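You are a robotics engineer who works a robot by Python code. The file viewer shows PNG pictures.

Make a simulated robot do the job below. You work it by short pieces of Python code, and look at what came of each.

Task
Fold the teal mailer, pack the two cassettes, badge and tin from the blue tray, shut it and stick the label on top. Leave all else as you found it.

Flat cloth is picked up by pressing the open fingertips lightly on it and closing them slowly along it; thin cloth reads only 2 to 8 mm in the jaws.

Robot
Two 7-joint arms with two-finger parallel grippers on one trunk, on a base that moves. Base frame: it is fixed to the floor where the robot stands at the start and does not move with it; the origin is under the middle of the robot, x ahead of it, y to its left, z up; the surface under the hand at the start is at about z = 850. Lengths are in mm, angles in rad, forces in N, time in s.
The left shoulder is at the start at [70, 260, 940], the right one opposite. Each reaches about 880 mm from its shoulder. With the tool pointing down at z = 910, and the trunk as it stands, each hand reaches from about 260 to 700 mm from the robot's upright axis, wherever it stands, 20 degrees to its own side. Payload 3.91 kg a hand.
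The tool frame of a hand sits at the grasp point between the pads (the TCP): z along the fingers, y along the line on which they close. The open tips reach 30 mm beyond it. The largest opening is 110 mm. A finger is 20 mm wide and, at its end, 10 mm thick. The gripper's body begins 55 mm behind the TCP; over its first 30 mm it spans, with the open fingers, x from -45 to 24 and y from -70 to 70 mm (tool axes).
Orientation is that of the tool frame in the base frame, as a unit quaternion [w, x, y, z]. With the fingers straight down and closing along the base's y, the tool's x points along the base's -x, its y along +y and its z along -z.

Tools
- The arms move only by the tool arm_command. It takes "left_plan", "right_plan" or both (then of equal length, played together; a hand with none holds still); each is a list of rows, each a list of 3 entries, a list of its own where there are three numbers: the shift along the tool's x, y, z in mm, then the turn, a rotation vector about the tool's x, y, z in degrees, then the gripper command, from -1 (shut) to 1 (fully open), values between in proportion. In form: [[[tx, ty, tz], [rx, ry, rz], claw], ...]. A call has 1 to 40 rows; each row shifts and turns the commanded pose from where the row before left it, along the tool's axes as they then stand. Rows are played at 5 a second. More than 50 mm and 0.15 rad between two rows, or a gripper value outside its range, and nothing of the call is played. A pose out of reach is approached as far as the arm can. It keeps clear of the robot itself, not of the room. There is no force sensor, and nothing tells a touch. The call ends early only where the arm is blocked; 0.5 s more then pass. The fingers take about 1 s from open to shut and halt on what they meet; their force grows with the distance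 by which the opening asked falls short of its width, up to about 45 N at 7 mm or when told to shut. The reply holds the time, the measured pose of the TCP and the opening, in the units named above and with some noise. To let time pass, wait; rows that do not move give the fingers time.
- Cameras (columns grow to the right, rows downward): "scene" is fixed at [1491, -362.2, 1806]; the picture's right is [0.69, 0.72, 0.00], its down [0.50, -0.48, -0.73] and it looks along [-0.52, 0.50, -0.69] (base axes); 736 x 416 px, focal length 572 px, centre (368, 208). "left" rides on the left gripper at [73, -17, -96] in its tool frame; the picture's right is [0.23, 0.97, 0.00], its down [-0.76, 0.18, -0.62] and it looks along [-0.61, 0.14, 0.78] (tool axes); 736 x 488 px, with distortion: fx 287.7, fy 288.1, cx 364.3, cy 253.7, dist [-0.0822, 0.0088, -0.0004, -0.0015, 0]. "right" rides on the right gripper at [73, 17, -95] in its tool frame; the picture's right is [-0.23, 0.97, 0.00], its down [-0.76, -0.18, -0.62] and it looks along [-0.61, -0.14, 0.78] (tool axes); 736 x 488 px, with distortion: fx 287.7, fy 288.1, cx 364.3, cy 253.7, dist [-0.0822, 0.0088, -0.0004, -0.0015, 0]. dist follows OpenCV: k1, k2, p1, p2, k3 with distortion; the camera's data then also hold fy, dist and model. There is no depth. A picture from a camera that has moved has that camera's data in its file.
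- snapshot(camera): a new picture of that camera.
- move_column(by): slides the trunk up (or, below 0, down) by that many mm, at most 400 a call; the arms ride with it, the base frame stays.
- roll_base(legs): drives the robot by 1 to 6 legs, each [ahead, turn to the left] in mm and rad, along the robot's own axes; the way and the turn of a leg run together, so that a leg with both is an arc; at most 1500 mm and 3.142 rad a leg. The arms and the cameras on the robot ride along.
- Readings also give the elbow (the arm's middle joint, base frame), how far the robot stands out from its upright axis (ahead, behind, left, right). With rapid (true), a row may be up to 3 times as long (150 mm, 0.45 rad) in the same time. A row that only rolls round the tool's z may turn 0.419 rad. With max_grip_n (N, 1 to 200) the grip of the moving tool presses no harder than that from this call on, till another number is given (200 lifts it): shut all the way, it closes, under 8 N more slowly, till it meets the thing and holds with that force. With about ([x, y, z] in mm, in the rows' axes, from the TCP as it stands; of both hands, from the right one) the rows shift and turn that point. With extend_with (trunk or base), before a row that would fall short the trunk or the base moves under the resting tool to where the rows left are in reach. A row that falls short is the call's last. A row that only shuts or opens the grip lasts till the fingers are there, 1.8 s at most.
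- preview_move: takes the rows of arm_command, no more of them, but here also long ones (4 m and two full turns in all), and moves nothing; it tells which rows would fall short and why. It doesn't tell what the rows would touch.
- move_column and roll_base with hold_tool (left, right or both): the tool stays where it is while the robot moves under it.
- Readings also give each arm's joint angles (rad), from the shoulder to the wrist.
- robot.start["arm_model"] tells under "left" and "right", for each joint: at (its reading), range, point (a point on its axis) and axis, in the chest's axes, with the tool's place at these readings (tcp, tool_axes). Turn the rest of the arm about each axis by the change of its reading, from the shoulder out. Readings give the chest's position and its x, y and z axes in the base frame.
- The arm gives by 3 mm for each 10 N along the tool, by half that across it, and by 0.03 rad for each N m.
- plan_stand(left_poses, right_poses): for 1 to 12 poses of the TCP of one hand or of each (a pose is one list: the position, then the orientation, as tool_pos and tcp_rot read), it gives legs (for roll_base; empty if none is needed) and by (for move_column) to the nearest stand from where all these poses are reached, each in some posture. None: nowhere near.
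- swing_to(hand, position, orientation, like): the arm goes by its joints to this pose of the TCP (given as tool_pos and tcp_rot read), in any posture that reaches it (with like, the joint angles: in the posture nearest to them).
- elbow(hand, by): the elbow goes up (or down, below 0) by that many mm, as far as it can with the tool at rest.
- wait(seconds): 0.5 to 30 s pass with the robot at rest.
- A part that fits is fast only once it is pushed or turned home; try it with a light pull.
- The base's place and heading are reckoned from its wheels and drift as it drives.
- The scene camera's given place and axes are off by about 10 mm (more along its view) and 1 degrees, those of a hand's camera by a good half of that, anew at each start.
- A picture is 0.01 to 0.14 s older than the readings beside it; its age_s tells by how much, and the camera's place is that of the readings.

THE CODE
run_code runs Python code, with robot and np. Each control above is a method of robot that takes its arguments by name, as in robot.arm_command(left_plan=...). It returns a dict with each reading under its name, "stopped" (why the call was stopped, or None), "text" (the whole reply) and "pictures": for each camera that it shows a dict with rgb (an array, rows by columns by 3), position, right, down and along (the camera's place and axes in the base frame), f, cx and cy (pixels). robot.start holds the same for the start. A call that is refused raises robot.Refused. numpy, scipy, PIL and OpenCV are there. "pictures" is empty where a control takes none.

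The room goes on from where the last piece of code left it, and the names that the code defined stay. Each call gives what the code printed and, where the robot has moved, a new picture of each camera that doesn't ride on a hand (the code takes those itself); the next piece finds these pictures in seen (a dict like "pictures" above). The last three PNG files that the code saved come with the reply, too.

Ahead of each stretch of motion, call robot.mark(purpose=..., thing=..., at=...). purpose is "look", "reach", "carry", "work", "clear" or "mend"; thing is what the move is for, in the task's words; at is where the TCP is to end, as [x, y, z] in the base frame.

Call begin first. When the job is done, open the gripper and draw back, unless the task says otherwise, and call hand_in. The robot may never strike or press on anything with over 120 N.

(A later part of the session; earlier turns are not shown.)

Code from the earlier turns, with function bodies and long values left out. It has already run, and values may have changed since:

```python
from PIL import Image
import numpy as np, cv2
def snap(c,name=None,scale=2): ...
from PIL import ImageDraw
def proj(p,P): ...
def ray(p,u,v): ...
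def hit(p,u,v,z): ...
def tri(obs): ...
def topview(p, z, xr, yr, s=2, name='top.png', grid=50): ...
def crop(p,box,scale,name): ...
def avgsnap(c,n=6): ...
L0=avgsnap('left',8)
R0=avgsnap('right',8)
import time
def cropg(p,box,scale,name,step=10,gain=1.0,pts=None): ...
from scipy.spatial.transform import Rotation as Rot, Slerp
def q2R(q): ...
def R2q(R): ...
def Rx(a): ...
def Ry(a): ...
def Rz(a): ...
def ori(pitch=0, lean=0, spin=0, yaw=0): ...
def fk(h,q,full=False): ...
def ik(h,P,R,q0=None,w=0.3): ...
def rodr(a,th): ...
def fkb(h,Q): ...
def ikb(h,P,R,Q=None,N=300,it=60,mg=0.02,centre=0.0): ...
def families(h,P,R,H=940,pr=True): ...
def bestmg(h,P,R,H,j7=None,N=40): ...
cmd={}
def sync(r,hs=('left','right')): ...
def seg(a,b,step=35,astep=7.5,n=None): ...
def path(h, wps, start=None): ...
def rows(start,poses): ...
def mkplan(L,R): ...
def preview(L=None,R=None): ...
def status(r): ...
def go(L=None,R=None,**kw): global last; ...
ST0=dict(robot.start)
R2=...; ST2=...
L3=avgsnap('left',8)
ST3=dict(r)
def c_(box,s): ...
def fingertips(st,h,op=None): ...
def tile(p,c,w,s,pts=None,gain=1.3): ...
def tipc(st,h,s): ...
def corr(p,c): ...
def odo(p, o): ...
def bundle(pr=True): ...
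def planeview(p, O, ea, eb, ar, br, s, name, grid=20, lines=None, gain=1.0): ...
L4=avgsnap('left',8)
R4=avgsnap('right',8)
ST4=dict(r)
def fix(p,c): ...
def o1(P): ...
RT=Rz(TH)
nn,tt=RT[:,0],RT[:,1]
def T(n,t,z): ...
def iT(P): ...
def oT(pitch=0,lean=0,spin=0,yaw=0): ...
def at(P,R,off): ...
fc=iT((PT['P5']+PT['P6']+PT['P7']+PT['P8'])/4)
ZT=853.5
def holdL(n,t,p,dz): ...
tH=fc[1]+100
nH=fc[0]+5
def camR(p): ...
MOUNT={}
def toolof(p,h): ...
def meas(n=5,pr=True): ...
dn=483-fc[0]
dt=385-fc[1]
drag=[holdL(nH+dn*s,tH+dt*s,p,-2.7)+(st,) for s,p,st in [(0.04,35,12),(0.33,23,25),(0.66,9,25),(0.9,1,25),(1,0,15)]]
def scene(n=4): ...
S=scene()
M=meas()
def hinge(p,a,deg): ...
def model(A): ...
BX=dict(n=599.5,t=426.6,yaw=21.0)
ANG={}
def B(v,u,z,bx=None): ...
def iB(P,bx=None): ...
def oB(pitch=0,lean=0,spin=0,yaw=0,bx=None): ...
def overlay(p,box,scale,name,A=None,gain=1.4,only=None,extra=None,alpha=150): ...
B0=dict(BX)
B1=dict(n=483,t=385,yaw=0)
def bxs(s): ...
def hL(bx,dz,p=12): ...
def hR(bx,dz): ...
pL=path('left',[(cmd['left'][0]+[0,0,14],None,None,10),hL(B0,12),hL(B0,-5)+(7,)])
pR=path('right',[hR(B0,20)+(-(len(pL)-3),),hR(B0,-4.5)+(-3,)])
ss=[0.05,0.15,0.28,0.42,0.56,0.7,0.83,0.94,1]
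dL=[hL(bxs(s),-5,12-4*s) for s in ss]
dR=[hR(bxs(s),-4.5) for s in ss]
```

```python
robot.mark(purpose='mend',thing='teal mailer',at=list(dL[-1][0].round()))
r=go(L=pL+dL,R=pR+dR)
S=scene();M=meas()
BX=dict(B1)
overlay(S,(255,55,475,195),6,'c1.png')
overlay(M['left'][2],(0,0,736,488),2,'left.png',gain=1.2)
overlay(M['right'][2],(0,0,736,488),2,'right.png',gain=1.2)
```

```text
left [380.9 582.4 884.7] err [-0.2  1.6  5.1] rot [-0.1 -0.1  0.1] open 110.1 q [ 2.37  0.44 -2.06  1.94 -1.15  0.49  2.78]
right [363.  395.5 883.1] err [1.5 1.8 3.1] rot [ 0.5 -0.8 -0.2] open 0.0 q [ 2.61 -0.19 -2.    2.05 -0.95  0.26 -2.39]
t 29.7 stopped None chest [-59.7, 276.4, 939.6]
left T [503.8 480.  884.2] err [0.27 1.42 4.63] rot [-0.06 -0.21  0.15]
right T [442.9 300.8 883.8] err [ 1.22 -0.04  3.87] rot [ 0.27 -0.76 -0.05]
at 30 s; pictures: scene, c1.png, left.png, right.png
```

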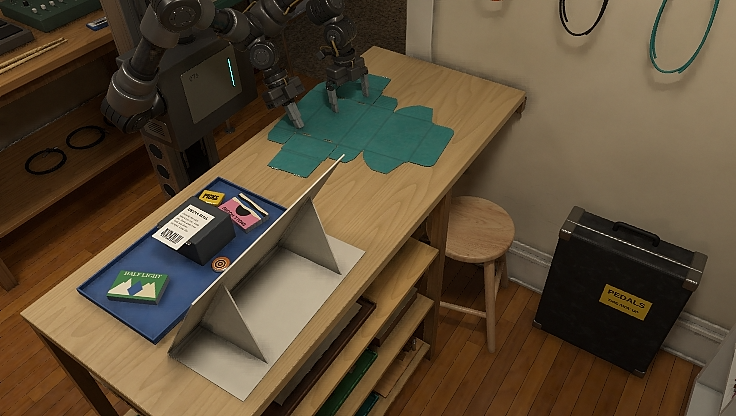

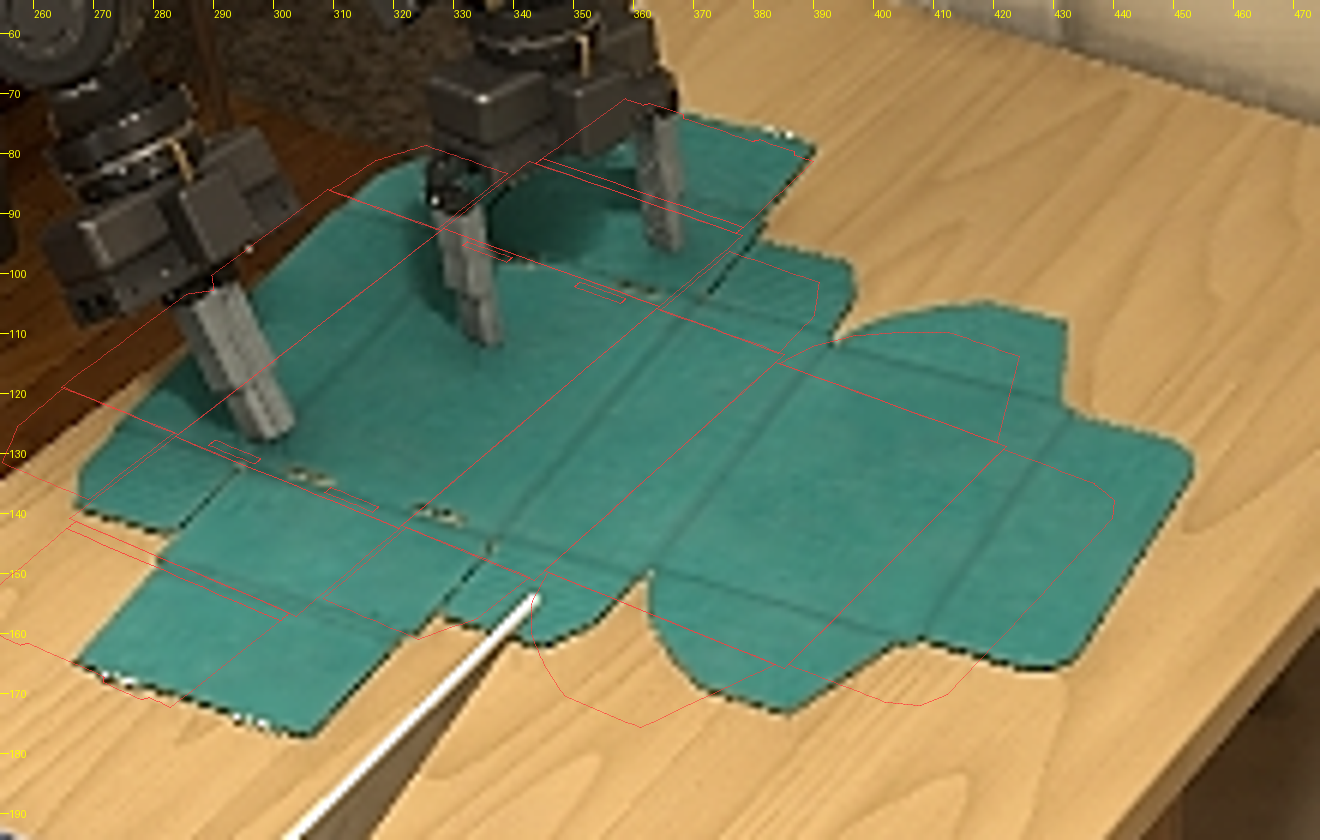

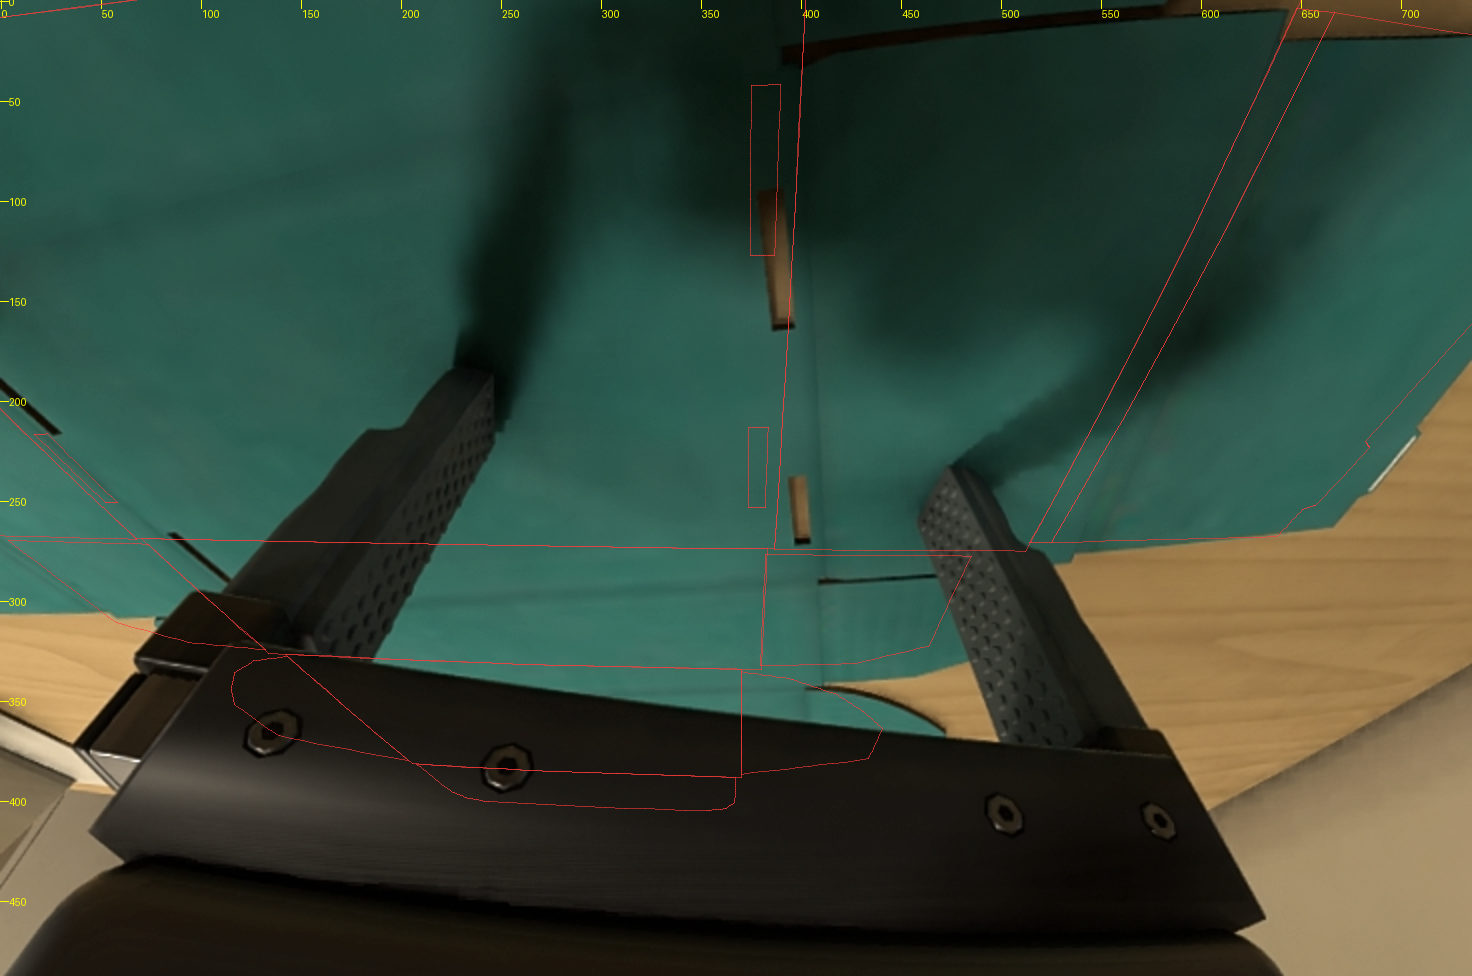

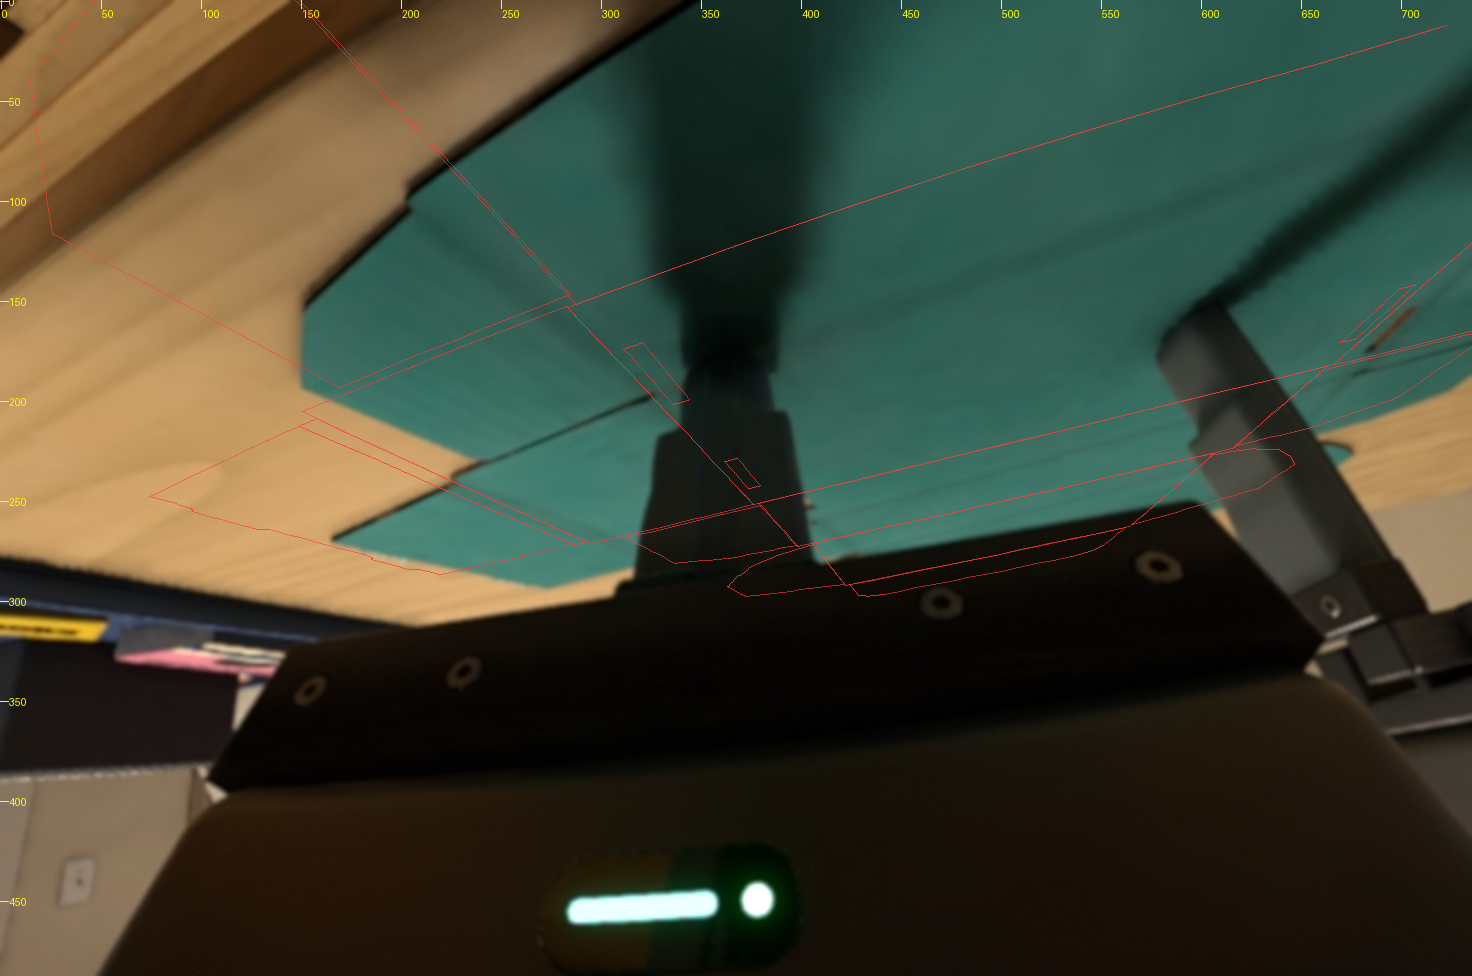

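```python
from scipy.optimize import minimize
def weights(p,up=3):
    im=cv2.resize(p['rgb'],None,fx=up,fy=up,interpolation=cv2.INTER_CUBIC).astype(float)+1
    r,g,b=im[...,0],im[...,1],im[...,2]
    teal=np.clip(((g-r)/(g+r)-0.03)/0.12,0,1)*np.clip((g-18)/15,0,1)*np.clip((g-b+6)/6,0,1)
    wood=np.clip(((r-b)/(r+b)-0.20)/0.08,0,1)*np.clip((r-g)/(r+g)/0.06,0,1)*np.clip((r-45)/20,0,1)
    return teal-wood-0.02
def silhouette(p,A,bx,up=3,only=None):
    H,W=p['rgb'].shape[:2];m=np.zeros((H*up,W*up),np.uint8);Rm=RT@Rz(bx['yaw']);O=T(bx['n'],bx['t'],ZT)
    for n,pts in model(A).items():
        if n.startswith('slot') or (only and not any(n.startswith(o) for o in only)): continue
        X=pts@Rm.T+O
        # clip to the view cone
        for a in (p['along']*1.7+p['right'],p['along']*1.7-p['right'],p['along']*1.2+p['down'],p['along']*1.2-p['down']):
            if len(X)==0: break
            d=(X-p['position'])@a;out=[]
            for i in range(len(X)):
                j=(i+1)%len(X)
                if d[i]>=0: out.append(X[i])
                if d[i]*d[j]<0: out.append(X[i]+(X[j]-X[i])*d[i]/(d[i]-d[j]))
            X=np.array(out)
        if len(X)<3: continue
        if 'dist' in p: X=np.vstack([np.linspace(a,b,8,endpoint=False) for a,b in zip(X,np.roll(X,-1,0))])
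        uv=(proj(p,X)+.5)*up-.5
        cv2.fillPoly(m,[np.round(uv*16).astype(np.int32)],255,cv2.LINE_AA,4)
    return m
def fit(pics,keys,steps=None,apply=True):
    global BX,ANG
    Ws=[(p,weights(p,2).astype('float32'),(1.0 if 'dist' not in p else 0.15)) for p in pics]
    def un(x):
        bx=dict(BX);A=dict(ANG)
        for k,v in zip(keys,x): (bx if k in bx else A)[k]=float(v)
        return bx,A
    def f(x):
        bx,A=un(x);return -sum(k*float(np.vdot(silhouette(p,A,bx,2).astype('float32'),W))/255 for p,W,k in Ws)
    x=np.array([BX[k] if k in BX else ANG.get(k,0) for k in keys],float)
    st=np.array([{'n':6,'t':6,'yaw':2}.get(k,8) for k in keys],float)
    for sc_ in (1,0.3):
        x=minimize(f,x,method='Nelder-Mead',options=dict(initial_simplex=np.vstack([x,x+np.diag(st*sc_)]),xatol=.1,fatol=.5,maxfev=60*len(keys))).x
    print({k:round(v,1) for k,v in zip(keys,x)})
    if apply: BX,ANG=un(x)
BX=dict(n=516,t=393,yaw=6)
t0=time.time();fit([S],['n','t','yaw']);print(time.time()-t0)
overlay(M['left'][2],(0,0,736,488),2,'left.png',gain=1.2)
overlay(M['right'][2],(0,0,736,488),2,'right.png',gain=1.2)
```

```text
{'n': np.float64(510.9), 't': np.float64(392.6), 'yaw': np.float64(7.9)}
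1.4672489166259766
at 30 s; pictures: left.png, right.png
```

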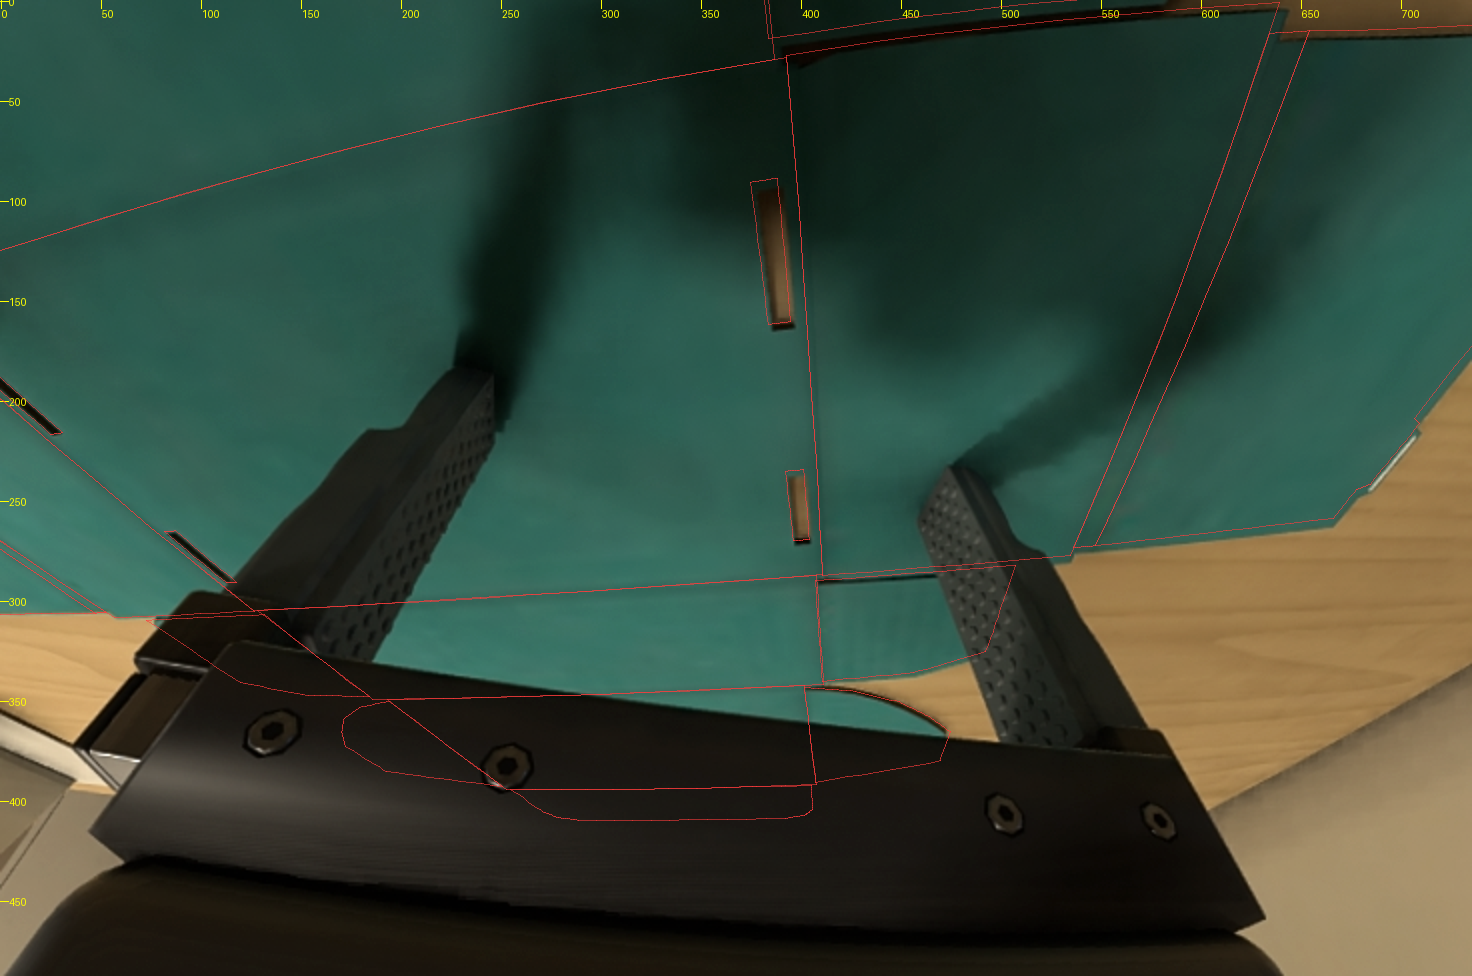

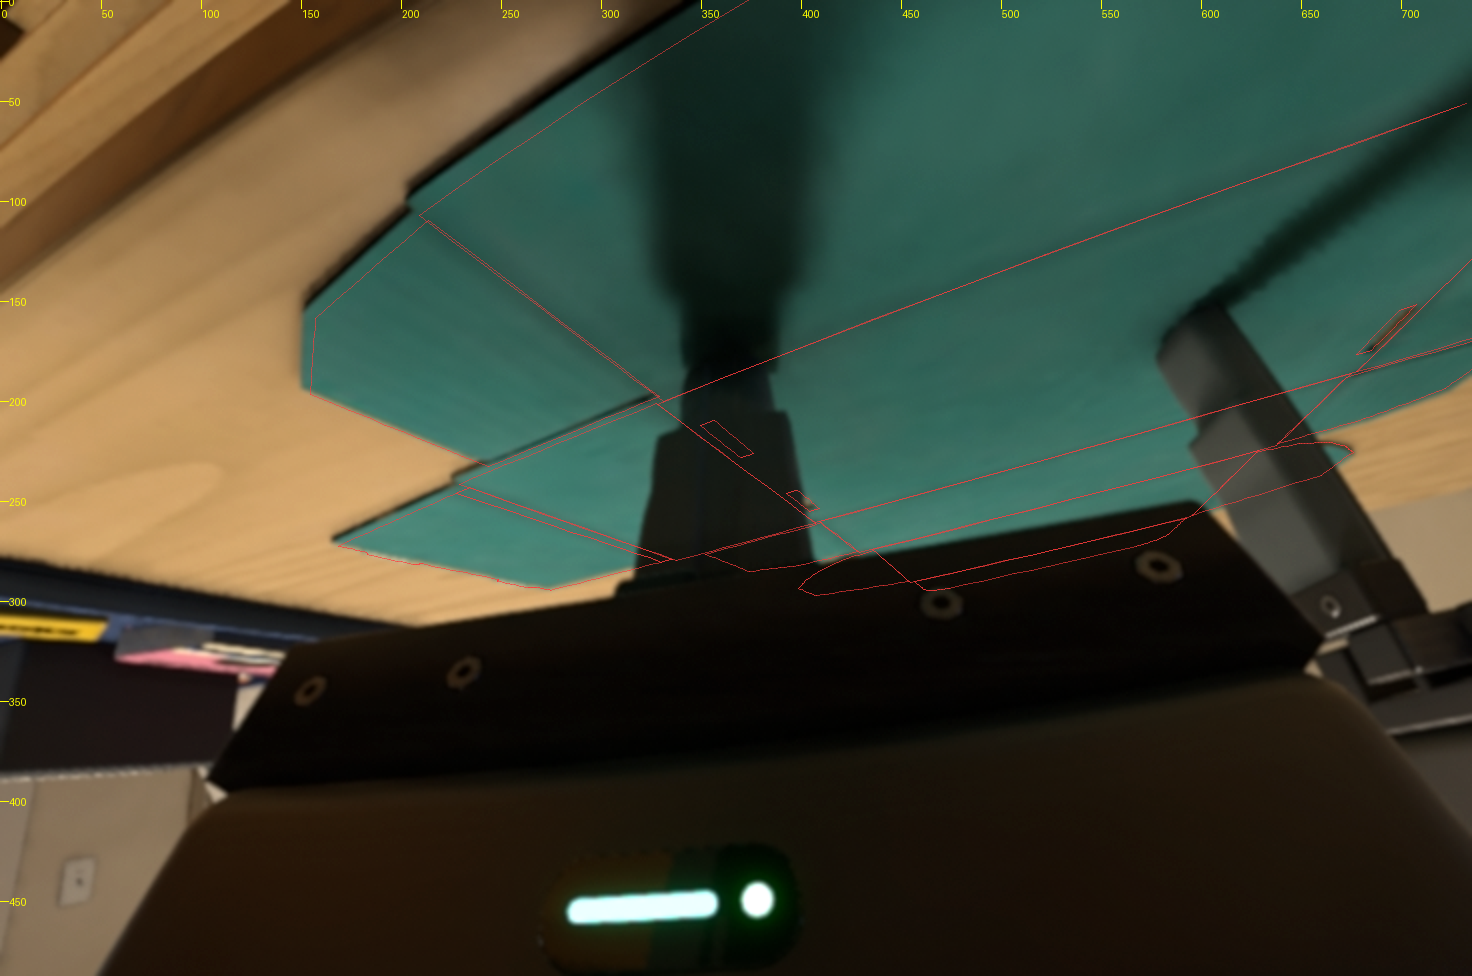

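```python
B0=dict(BX);B1=dict(n=482,t=386,yaw=0)
def carry(h,s):
    P,R,g=cmd[h];b=bxs(s);return (B(*iB(P,B0),b),Rz(b['yaw']-B0['yaw'])@R,g)
ss=[0.2,0.45,0.7,0.95,1.18]
dL=[carry('left',s) for s in ss];dR=[carry('right',s) for s in ss]
rr=preview(L=dL,R=dR)
if 'every row' in rr['text']:
    robot.mark(purpose='carry',thing='teal mailer',at=list(dL[-1][0].round()))
    r=go(L=dL,R=dR)
    S=scene();M=meas();BX=dict(B1);fit([S],['n','t','yaw'])
    overlay(S,(240,55,460,195),6,'c1.png')
    overlay(M['left'][2],(0,0,736,488),2,'left.png',gain=1.2)
    overlay(M['right'][2],(0,0,736,488),2,'right.png',gain=1.2)
```

```text
every row is in reach
left [363.  568.6 884. ] err [-0.3 -0.1  4.4] rot [-0.  -0.2  0.1] open 110.0 q [ 2.38  0.46 -2.03  2.01 -1.13  0.49  2.69]
right [315.4 386.9 883.7] err [ 1.7 -0.2  3.7] rot [ 0.3 -1.  -0.2] open 0.0 q [ 2.63 -0.24 -1.86  2.1  -1.07  0.36 -2.13]
t 31.2 stopped None chest [-59.5, 276.3, 939.5]
left T [483.8 471.2 883.2] err [0.44 0.41 3.57] rot [-0.15 -0.21  0.13]
right T [396.  305.1 883. ] err [ 2.28 -0.26  2.98] rot [ 0.12 -1.07 -0.09]
{'n': np.float64(481.2), 't': np.float64(386.0), 'yaw': np.float64(0.4)}
at 31 s; pictures: scene, c1.png, left.png, right.png
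```

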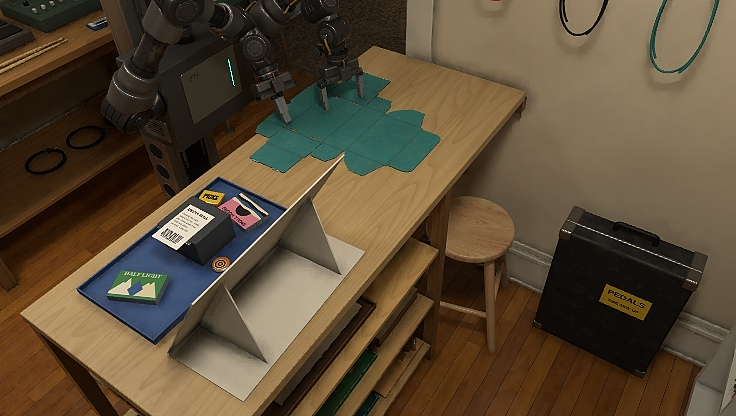

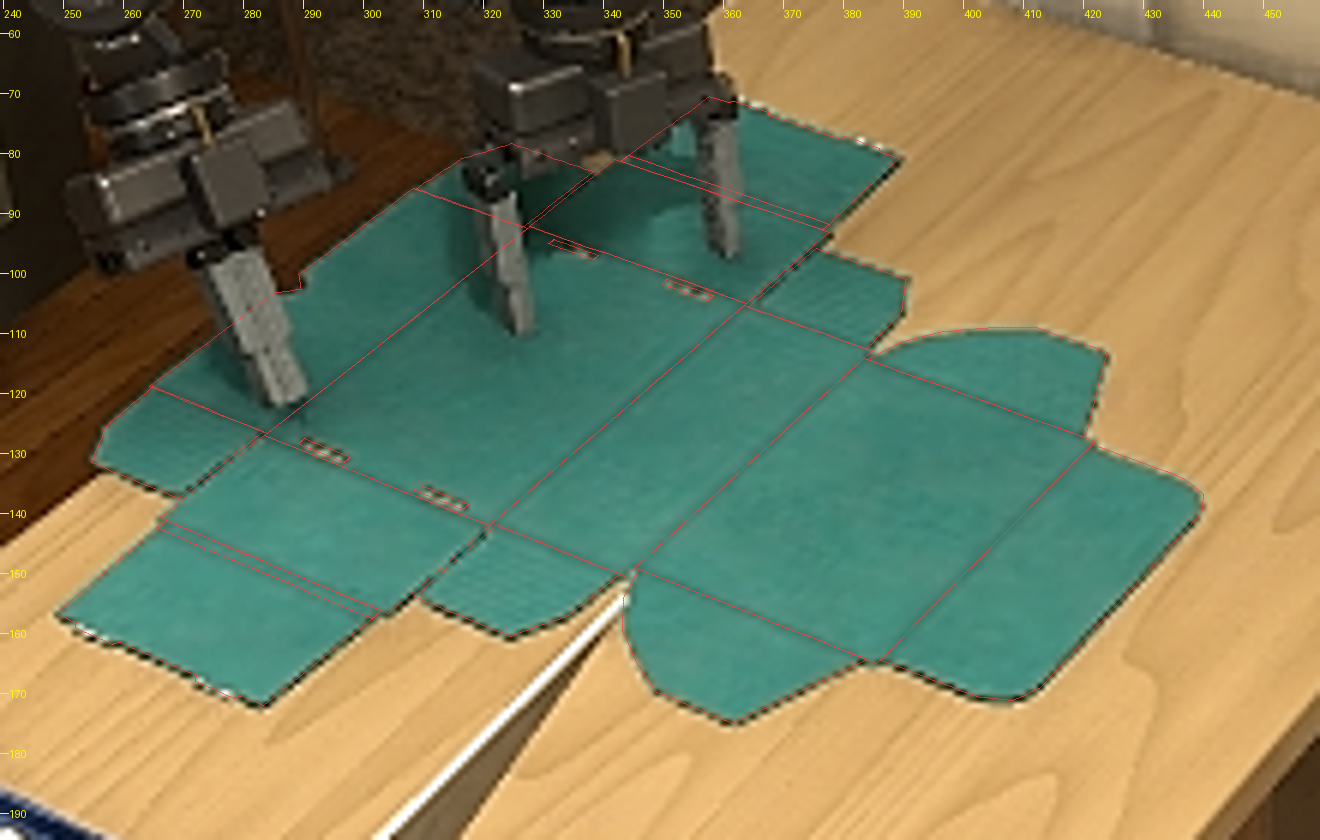

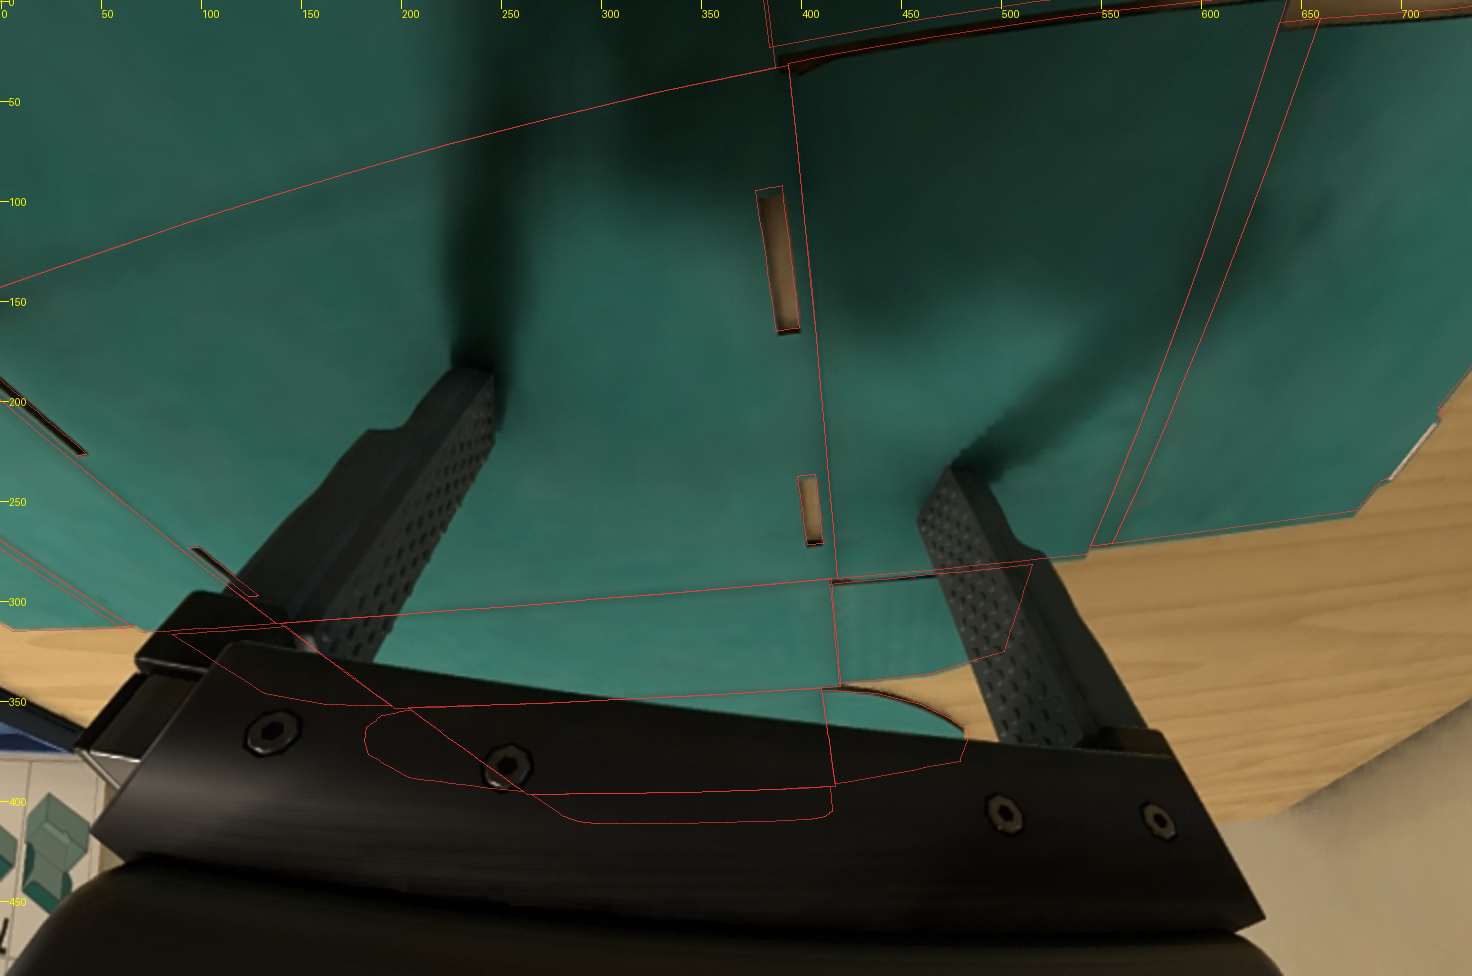

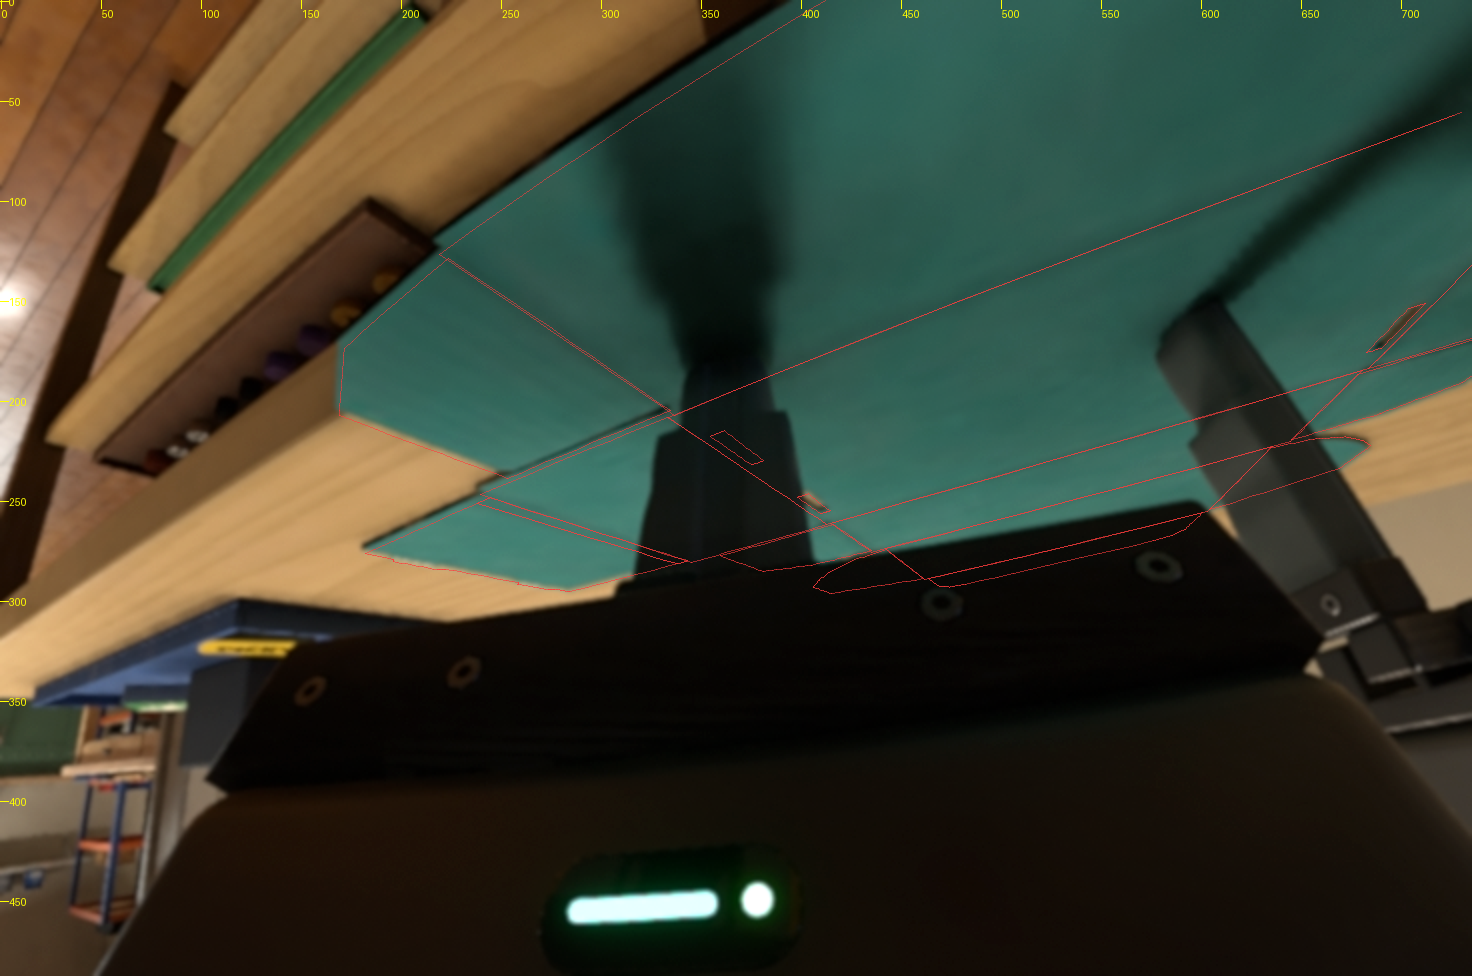

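```python
def hL(v,u,dz,p=4,yaw=-10,g=110): R=oB(p,0,0,yaw);return (at(B(v,u,dz),R,[10,0,30]),R,g)
Rf=oB(35);uF=-65
def C(v,z,u=None): return (at(B(v,uF if u is None else u,z),Rf,[-10,0,30]),Rf,0)
dd=np.array([np.sin(np.radians(35)),-np.cos(np.radians(35))])
def frontC(a,r=53):
    t=np.radians(a);e=np.array([-np.cos(t),np.sin(t)]);o=np.array([-np.sin(t),-np.cos(t)]);H=np.array([-66.7,0])
    if a<55:
        L=np.interp(a,[0,22,55],[13,13,73.8-r]);return C(*(H+73.8*e+3*o+L*dd))
    return C(*(H+r*e+3*o))
pL=path('left',[(cmd['left'][0]+[0,0,12],None,None,-1),hL(15,95,8)+(-2,),hL(15,95,-5.5)+(-2,)])
pR=path('right',[(cmd['right'][0]+[0,0,22],None,None,-1),C(-128,22)+(-2,),C(-150,6)+(-1,),C(-146,-15)+(-1,),C(-136,-15)+(-1,)])
arc=[frontC(a) for a in (0,7,16,26,37,48,59,70,81,92,102,108,112)]
back=[frontC(a) for a in (100,85,70)]
rr=preview(L=pL,R=pR+arc+back)
if 'every row' in rr['text']:
    robot.mark(purpose='reach',thing='front wall of the mailer',at=list(pR[-1][0].round()))
    r=go(L=pL,R=pR)
    robot.mark(purpose='work',thing='front wall of the mailer',at=list(arc[-1][0].round()))
    r=go(R=arc)
    S=scene();M=meas();ANG={'front':112}
    overlay(S,(240,55,460,195),6,'c1.png')
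    overlay(M['left'][2],(0,0,736,488),2,'left.png',gain=1.2)
    overlay(M['right'][2],(0,0,736,488),2,'right.png',gain=1.2)
```

```text
right hand would fall short: row 5, 6, 7, 8 (row 5: the arm would meet the robot's body; short by 20.0 mm and 0.0 rad; another posture of the arm reaches the last pose; with extend_with the robot looks for a place from which the rows are in reach)
at 31 s; pictures: scene
```

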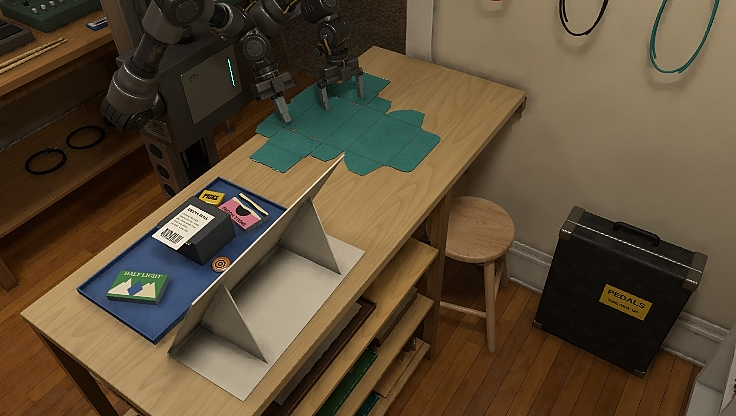

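```python
def frontplan(p,yaw,u):
    global Rf,uF,dd
    Rf=oB(p,0,0,yaw);uF=u;dd=np.array([np.sin(np.radians(p)),-np.cos(np.radians(p))])
    def fC(a,r=53):
        t=np.radians(a);e=np.array([-np.cos(t),np.sin(t)]);o=np.array([-np.sin(t),-np.cos(t)]);H=np.array([-66.7,0])
        if a<90-p:
            L=np.interp(a,[0,25,90-p],[16,16,73.8-r]);return C(*(H+74.5*e*1.0-1.5*e+3*o+L*dd))
        return C(*(H+r*e+3*o))
    pR=path('right',[(cmd['right'][0]+[0,0,22],None,None,-1),C(-130,20)+(-2,),C(-147,4)+(-1,),C(-143,-17)+(-1,),C(-137,-18)+(-1,)])
    return pR,fC
for p,yaw,u in [(28,0,-65),(24,0,-65),(20,0,-65),(24,0,-85),(28,15,-75)]:
    pR,fC=frontplan(p,yaw,u);print(p,yaw,u,end=' ')
    preview(L=pL,R=pR+[fC(a) for a in (0,7,16,26,37,48,59,70,81,92,102,108,112)])
```

```text
28 0 -65 every row is in reach
24 0 -65 every row is in reach
20 0 -65 every row is in reach
24 0 -85 every row is in reach
28 15 -75 every row is in reach
at 31 s; pictures: scene
```

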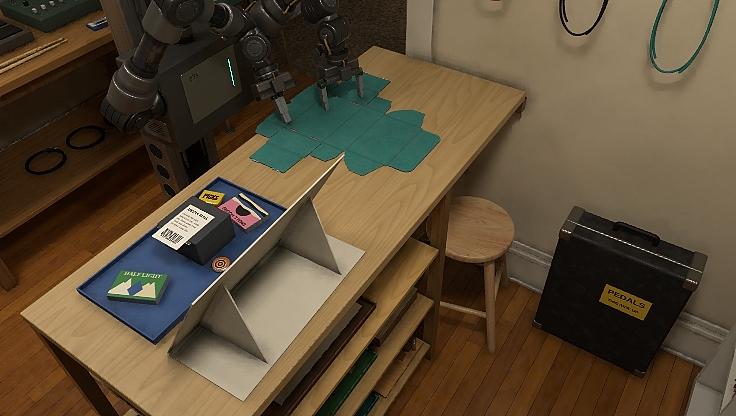

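```python
pR,fC=frontplan(27,0,-68)
arc=[fC(a) for a in (0,7,16,26,37,48,59,70,81,92,102,108,112)]
robot.mark(purpose='reach',thing='front wall of the mailer',at=list(pR[-1][0].round()))
r=go(L=pL,R=pR)
if not r['stopped']:
    robot.mark(purpose='work',thing='front wall of the mailer',at=list(arc[-1][0].round()))
    r=go(R=arc)
def look(box=(240,40,460,195),sb=6,which='slr',**kw):
    global S,M
    S=scene();M=meas()
    show(box,sb,which,**kw)
def show(box=(240,40,460,195),sb=6,which='slr',**kw):
    if 's' in which: overlay(S,box,sb,'c1.png',**kw)
    if 'l' in which: overlay(M['left'][2],(0,0,736,400),2,'left.png',**kw)
    if 'r' in which: overlay(M['right'][2],(0,0,736,400),2,'right.png',**kw)
ANG={'front':112};look()
```

```text
Traceback (most recent call last):
  File "code29", line 5, in <module>
    r=go(L=pL,R=pR)
  File "code9", line 46, in go
    r=robot.arm_command(**{h+'_plan':rows(cmd[h],p[i:i+40]) for h,p in pp.items()},**kw)
Refused: row 2 steps farther than a row can; nothing moved
at 31 s; pictures: scene
```

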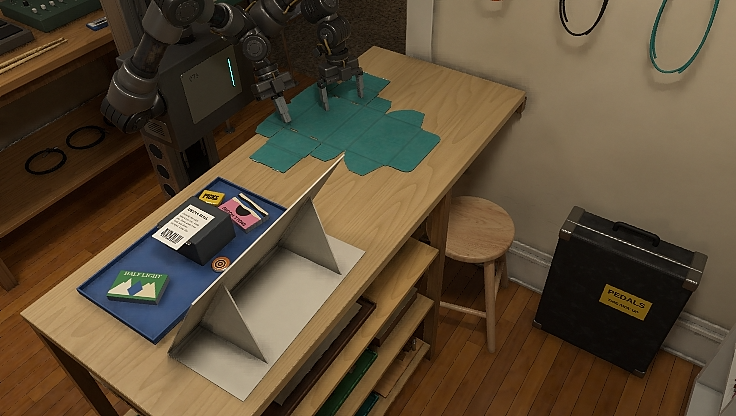

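```python
def seg(a,b,step=35,astep=7.5,n=None):
    P0,R0_,g0=a;P1,R1,g1=b;P1=np.array(P1,float)
    rv=Rot.from_matrix(R0_.T@R1).as_rotvec();d=np.linalg.norm(P1-P0);an=np.degrees(np.linalg.norm(rv))
    if n is None: n=max(1,int(np.ceil(max(d/step,an/astep)-1e-6)))
    n=max(n,int(np.ceil(max(d/49,an/8.5))))
    return [(P0+(P1-P0)*k/n,R0_@Rot.from_rotvec(rv*k/n).as_matrix(),g0+(g1-g0)*k/n) for k in range(1,n+1)]
def look(box=(240,40,460,195),sb=6,which='slr',**kw):
    global S,M
    S=scene();M=meas()
    show(box,sb,which,**kw)
def show(box=(240,40,460,195),sb=6,which='slr',**kw):
    if 's' in which: overlay(S,box,sb,'c1.png',**kw)
    if 'l' in which: overlay(M['left'][2],(0,0,736,400),2,'left.png',**kw)
    if 'r' in which: overlay(M['right'][2],(0,0,736,400),2,'right.png',**kw)
pL=path('left',[(cmd['left'][0]+[0,0,12],None,None,-1),hL(15,95,8)+(-2,),hL(15,95,-5.5)+(-2,)])
pR,fC=frontplan(27,0,-68)
arc=path('right',[fC(a)+(-1,) for a in (0,7,16,26,37,48,59,70,81,92,102,108,112)],pR[-1])
robot.mark(purpose='reach',thing='front wall of the mailer',at=list(pR[-1][0].round()))
r=go(L=pL,R=pR)
if not r['stopped']:
    robot.mark(purpose='work',thing='front wall of the mailer',at=list(arc[-1][0].round()))
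    r=go(R=arc)
ANG={'front':112};look()
```

```text
left [380.7 580.8 883.6] err [ 0.2 -1.2  5. ] rot [-0.  -0.  -0.1] open 110.1 q [ 2.34  0.42 -2.05  1.88 -1.21  0.56  2.8 ]
right [240.1 381.9 857.9] err [-1.3 -0.   0.2] rot [-0.  -0.  -0.2] open 0.0 q [ 2.63 -0.23 -1.7   2.3  -0.99  0.25 -2.13]
t 33.0 stopped None chest [-59.7, 276.3, 939.5]
left [381.9 580.7 883.1] err [ 1.4 -1.3  4.5] rot [-0.  -0.4  0.5] open 110.0 q [ 2.35  0.41 -2.07  1.88 -1.18  0.56  2.81]
right [325.9 401.8 928. ] err [-0.5 -0.7  2. ] rot [-0.1  0.1 -0.1] open 0.0 q [ 2.62 -0.09 -1.83  2.03 -1.03  0.39 -2.55]
t 36.0 stopped None chest [-59.8, 276.0, 939.2]
left T [504.5 478.1 882.9] err [ 1.28 -1.74  4.31] rot [-0.14 -0.4   0.49]
right T [408.2 316.4 926.9] err [-1.35 -1.12  0.96] rot [-0.02  0.27 -0.02]
at 36 s; pictures: scene, c1.png, left.png, right.png
```

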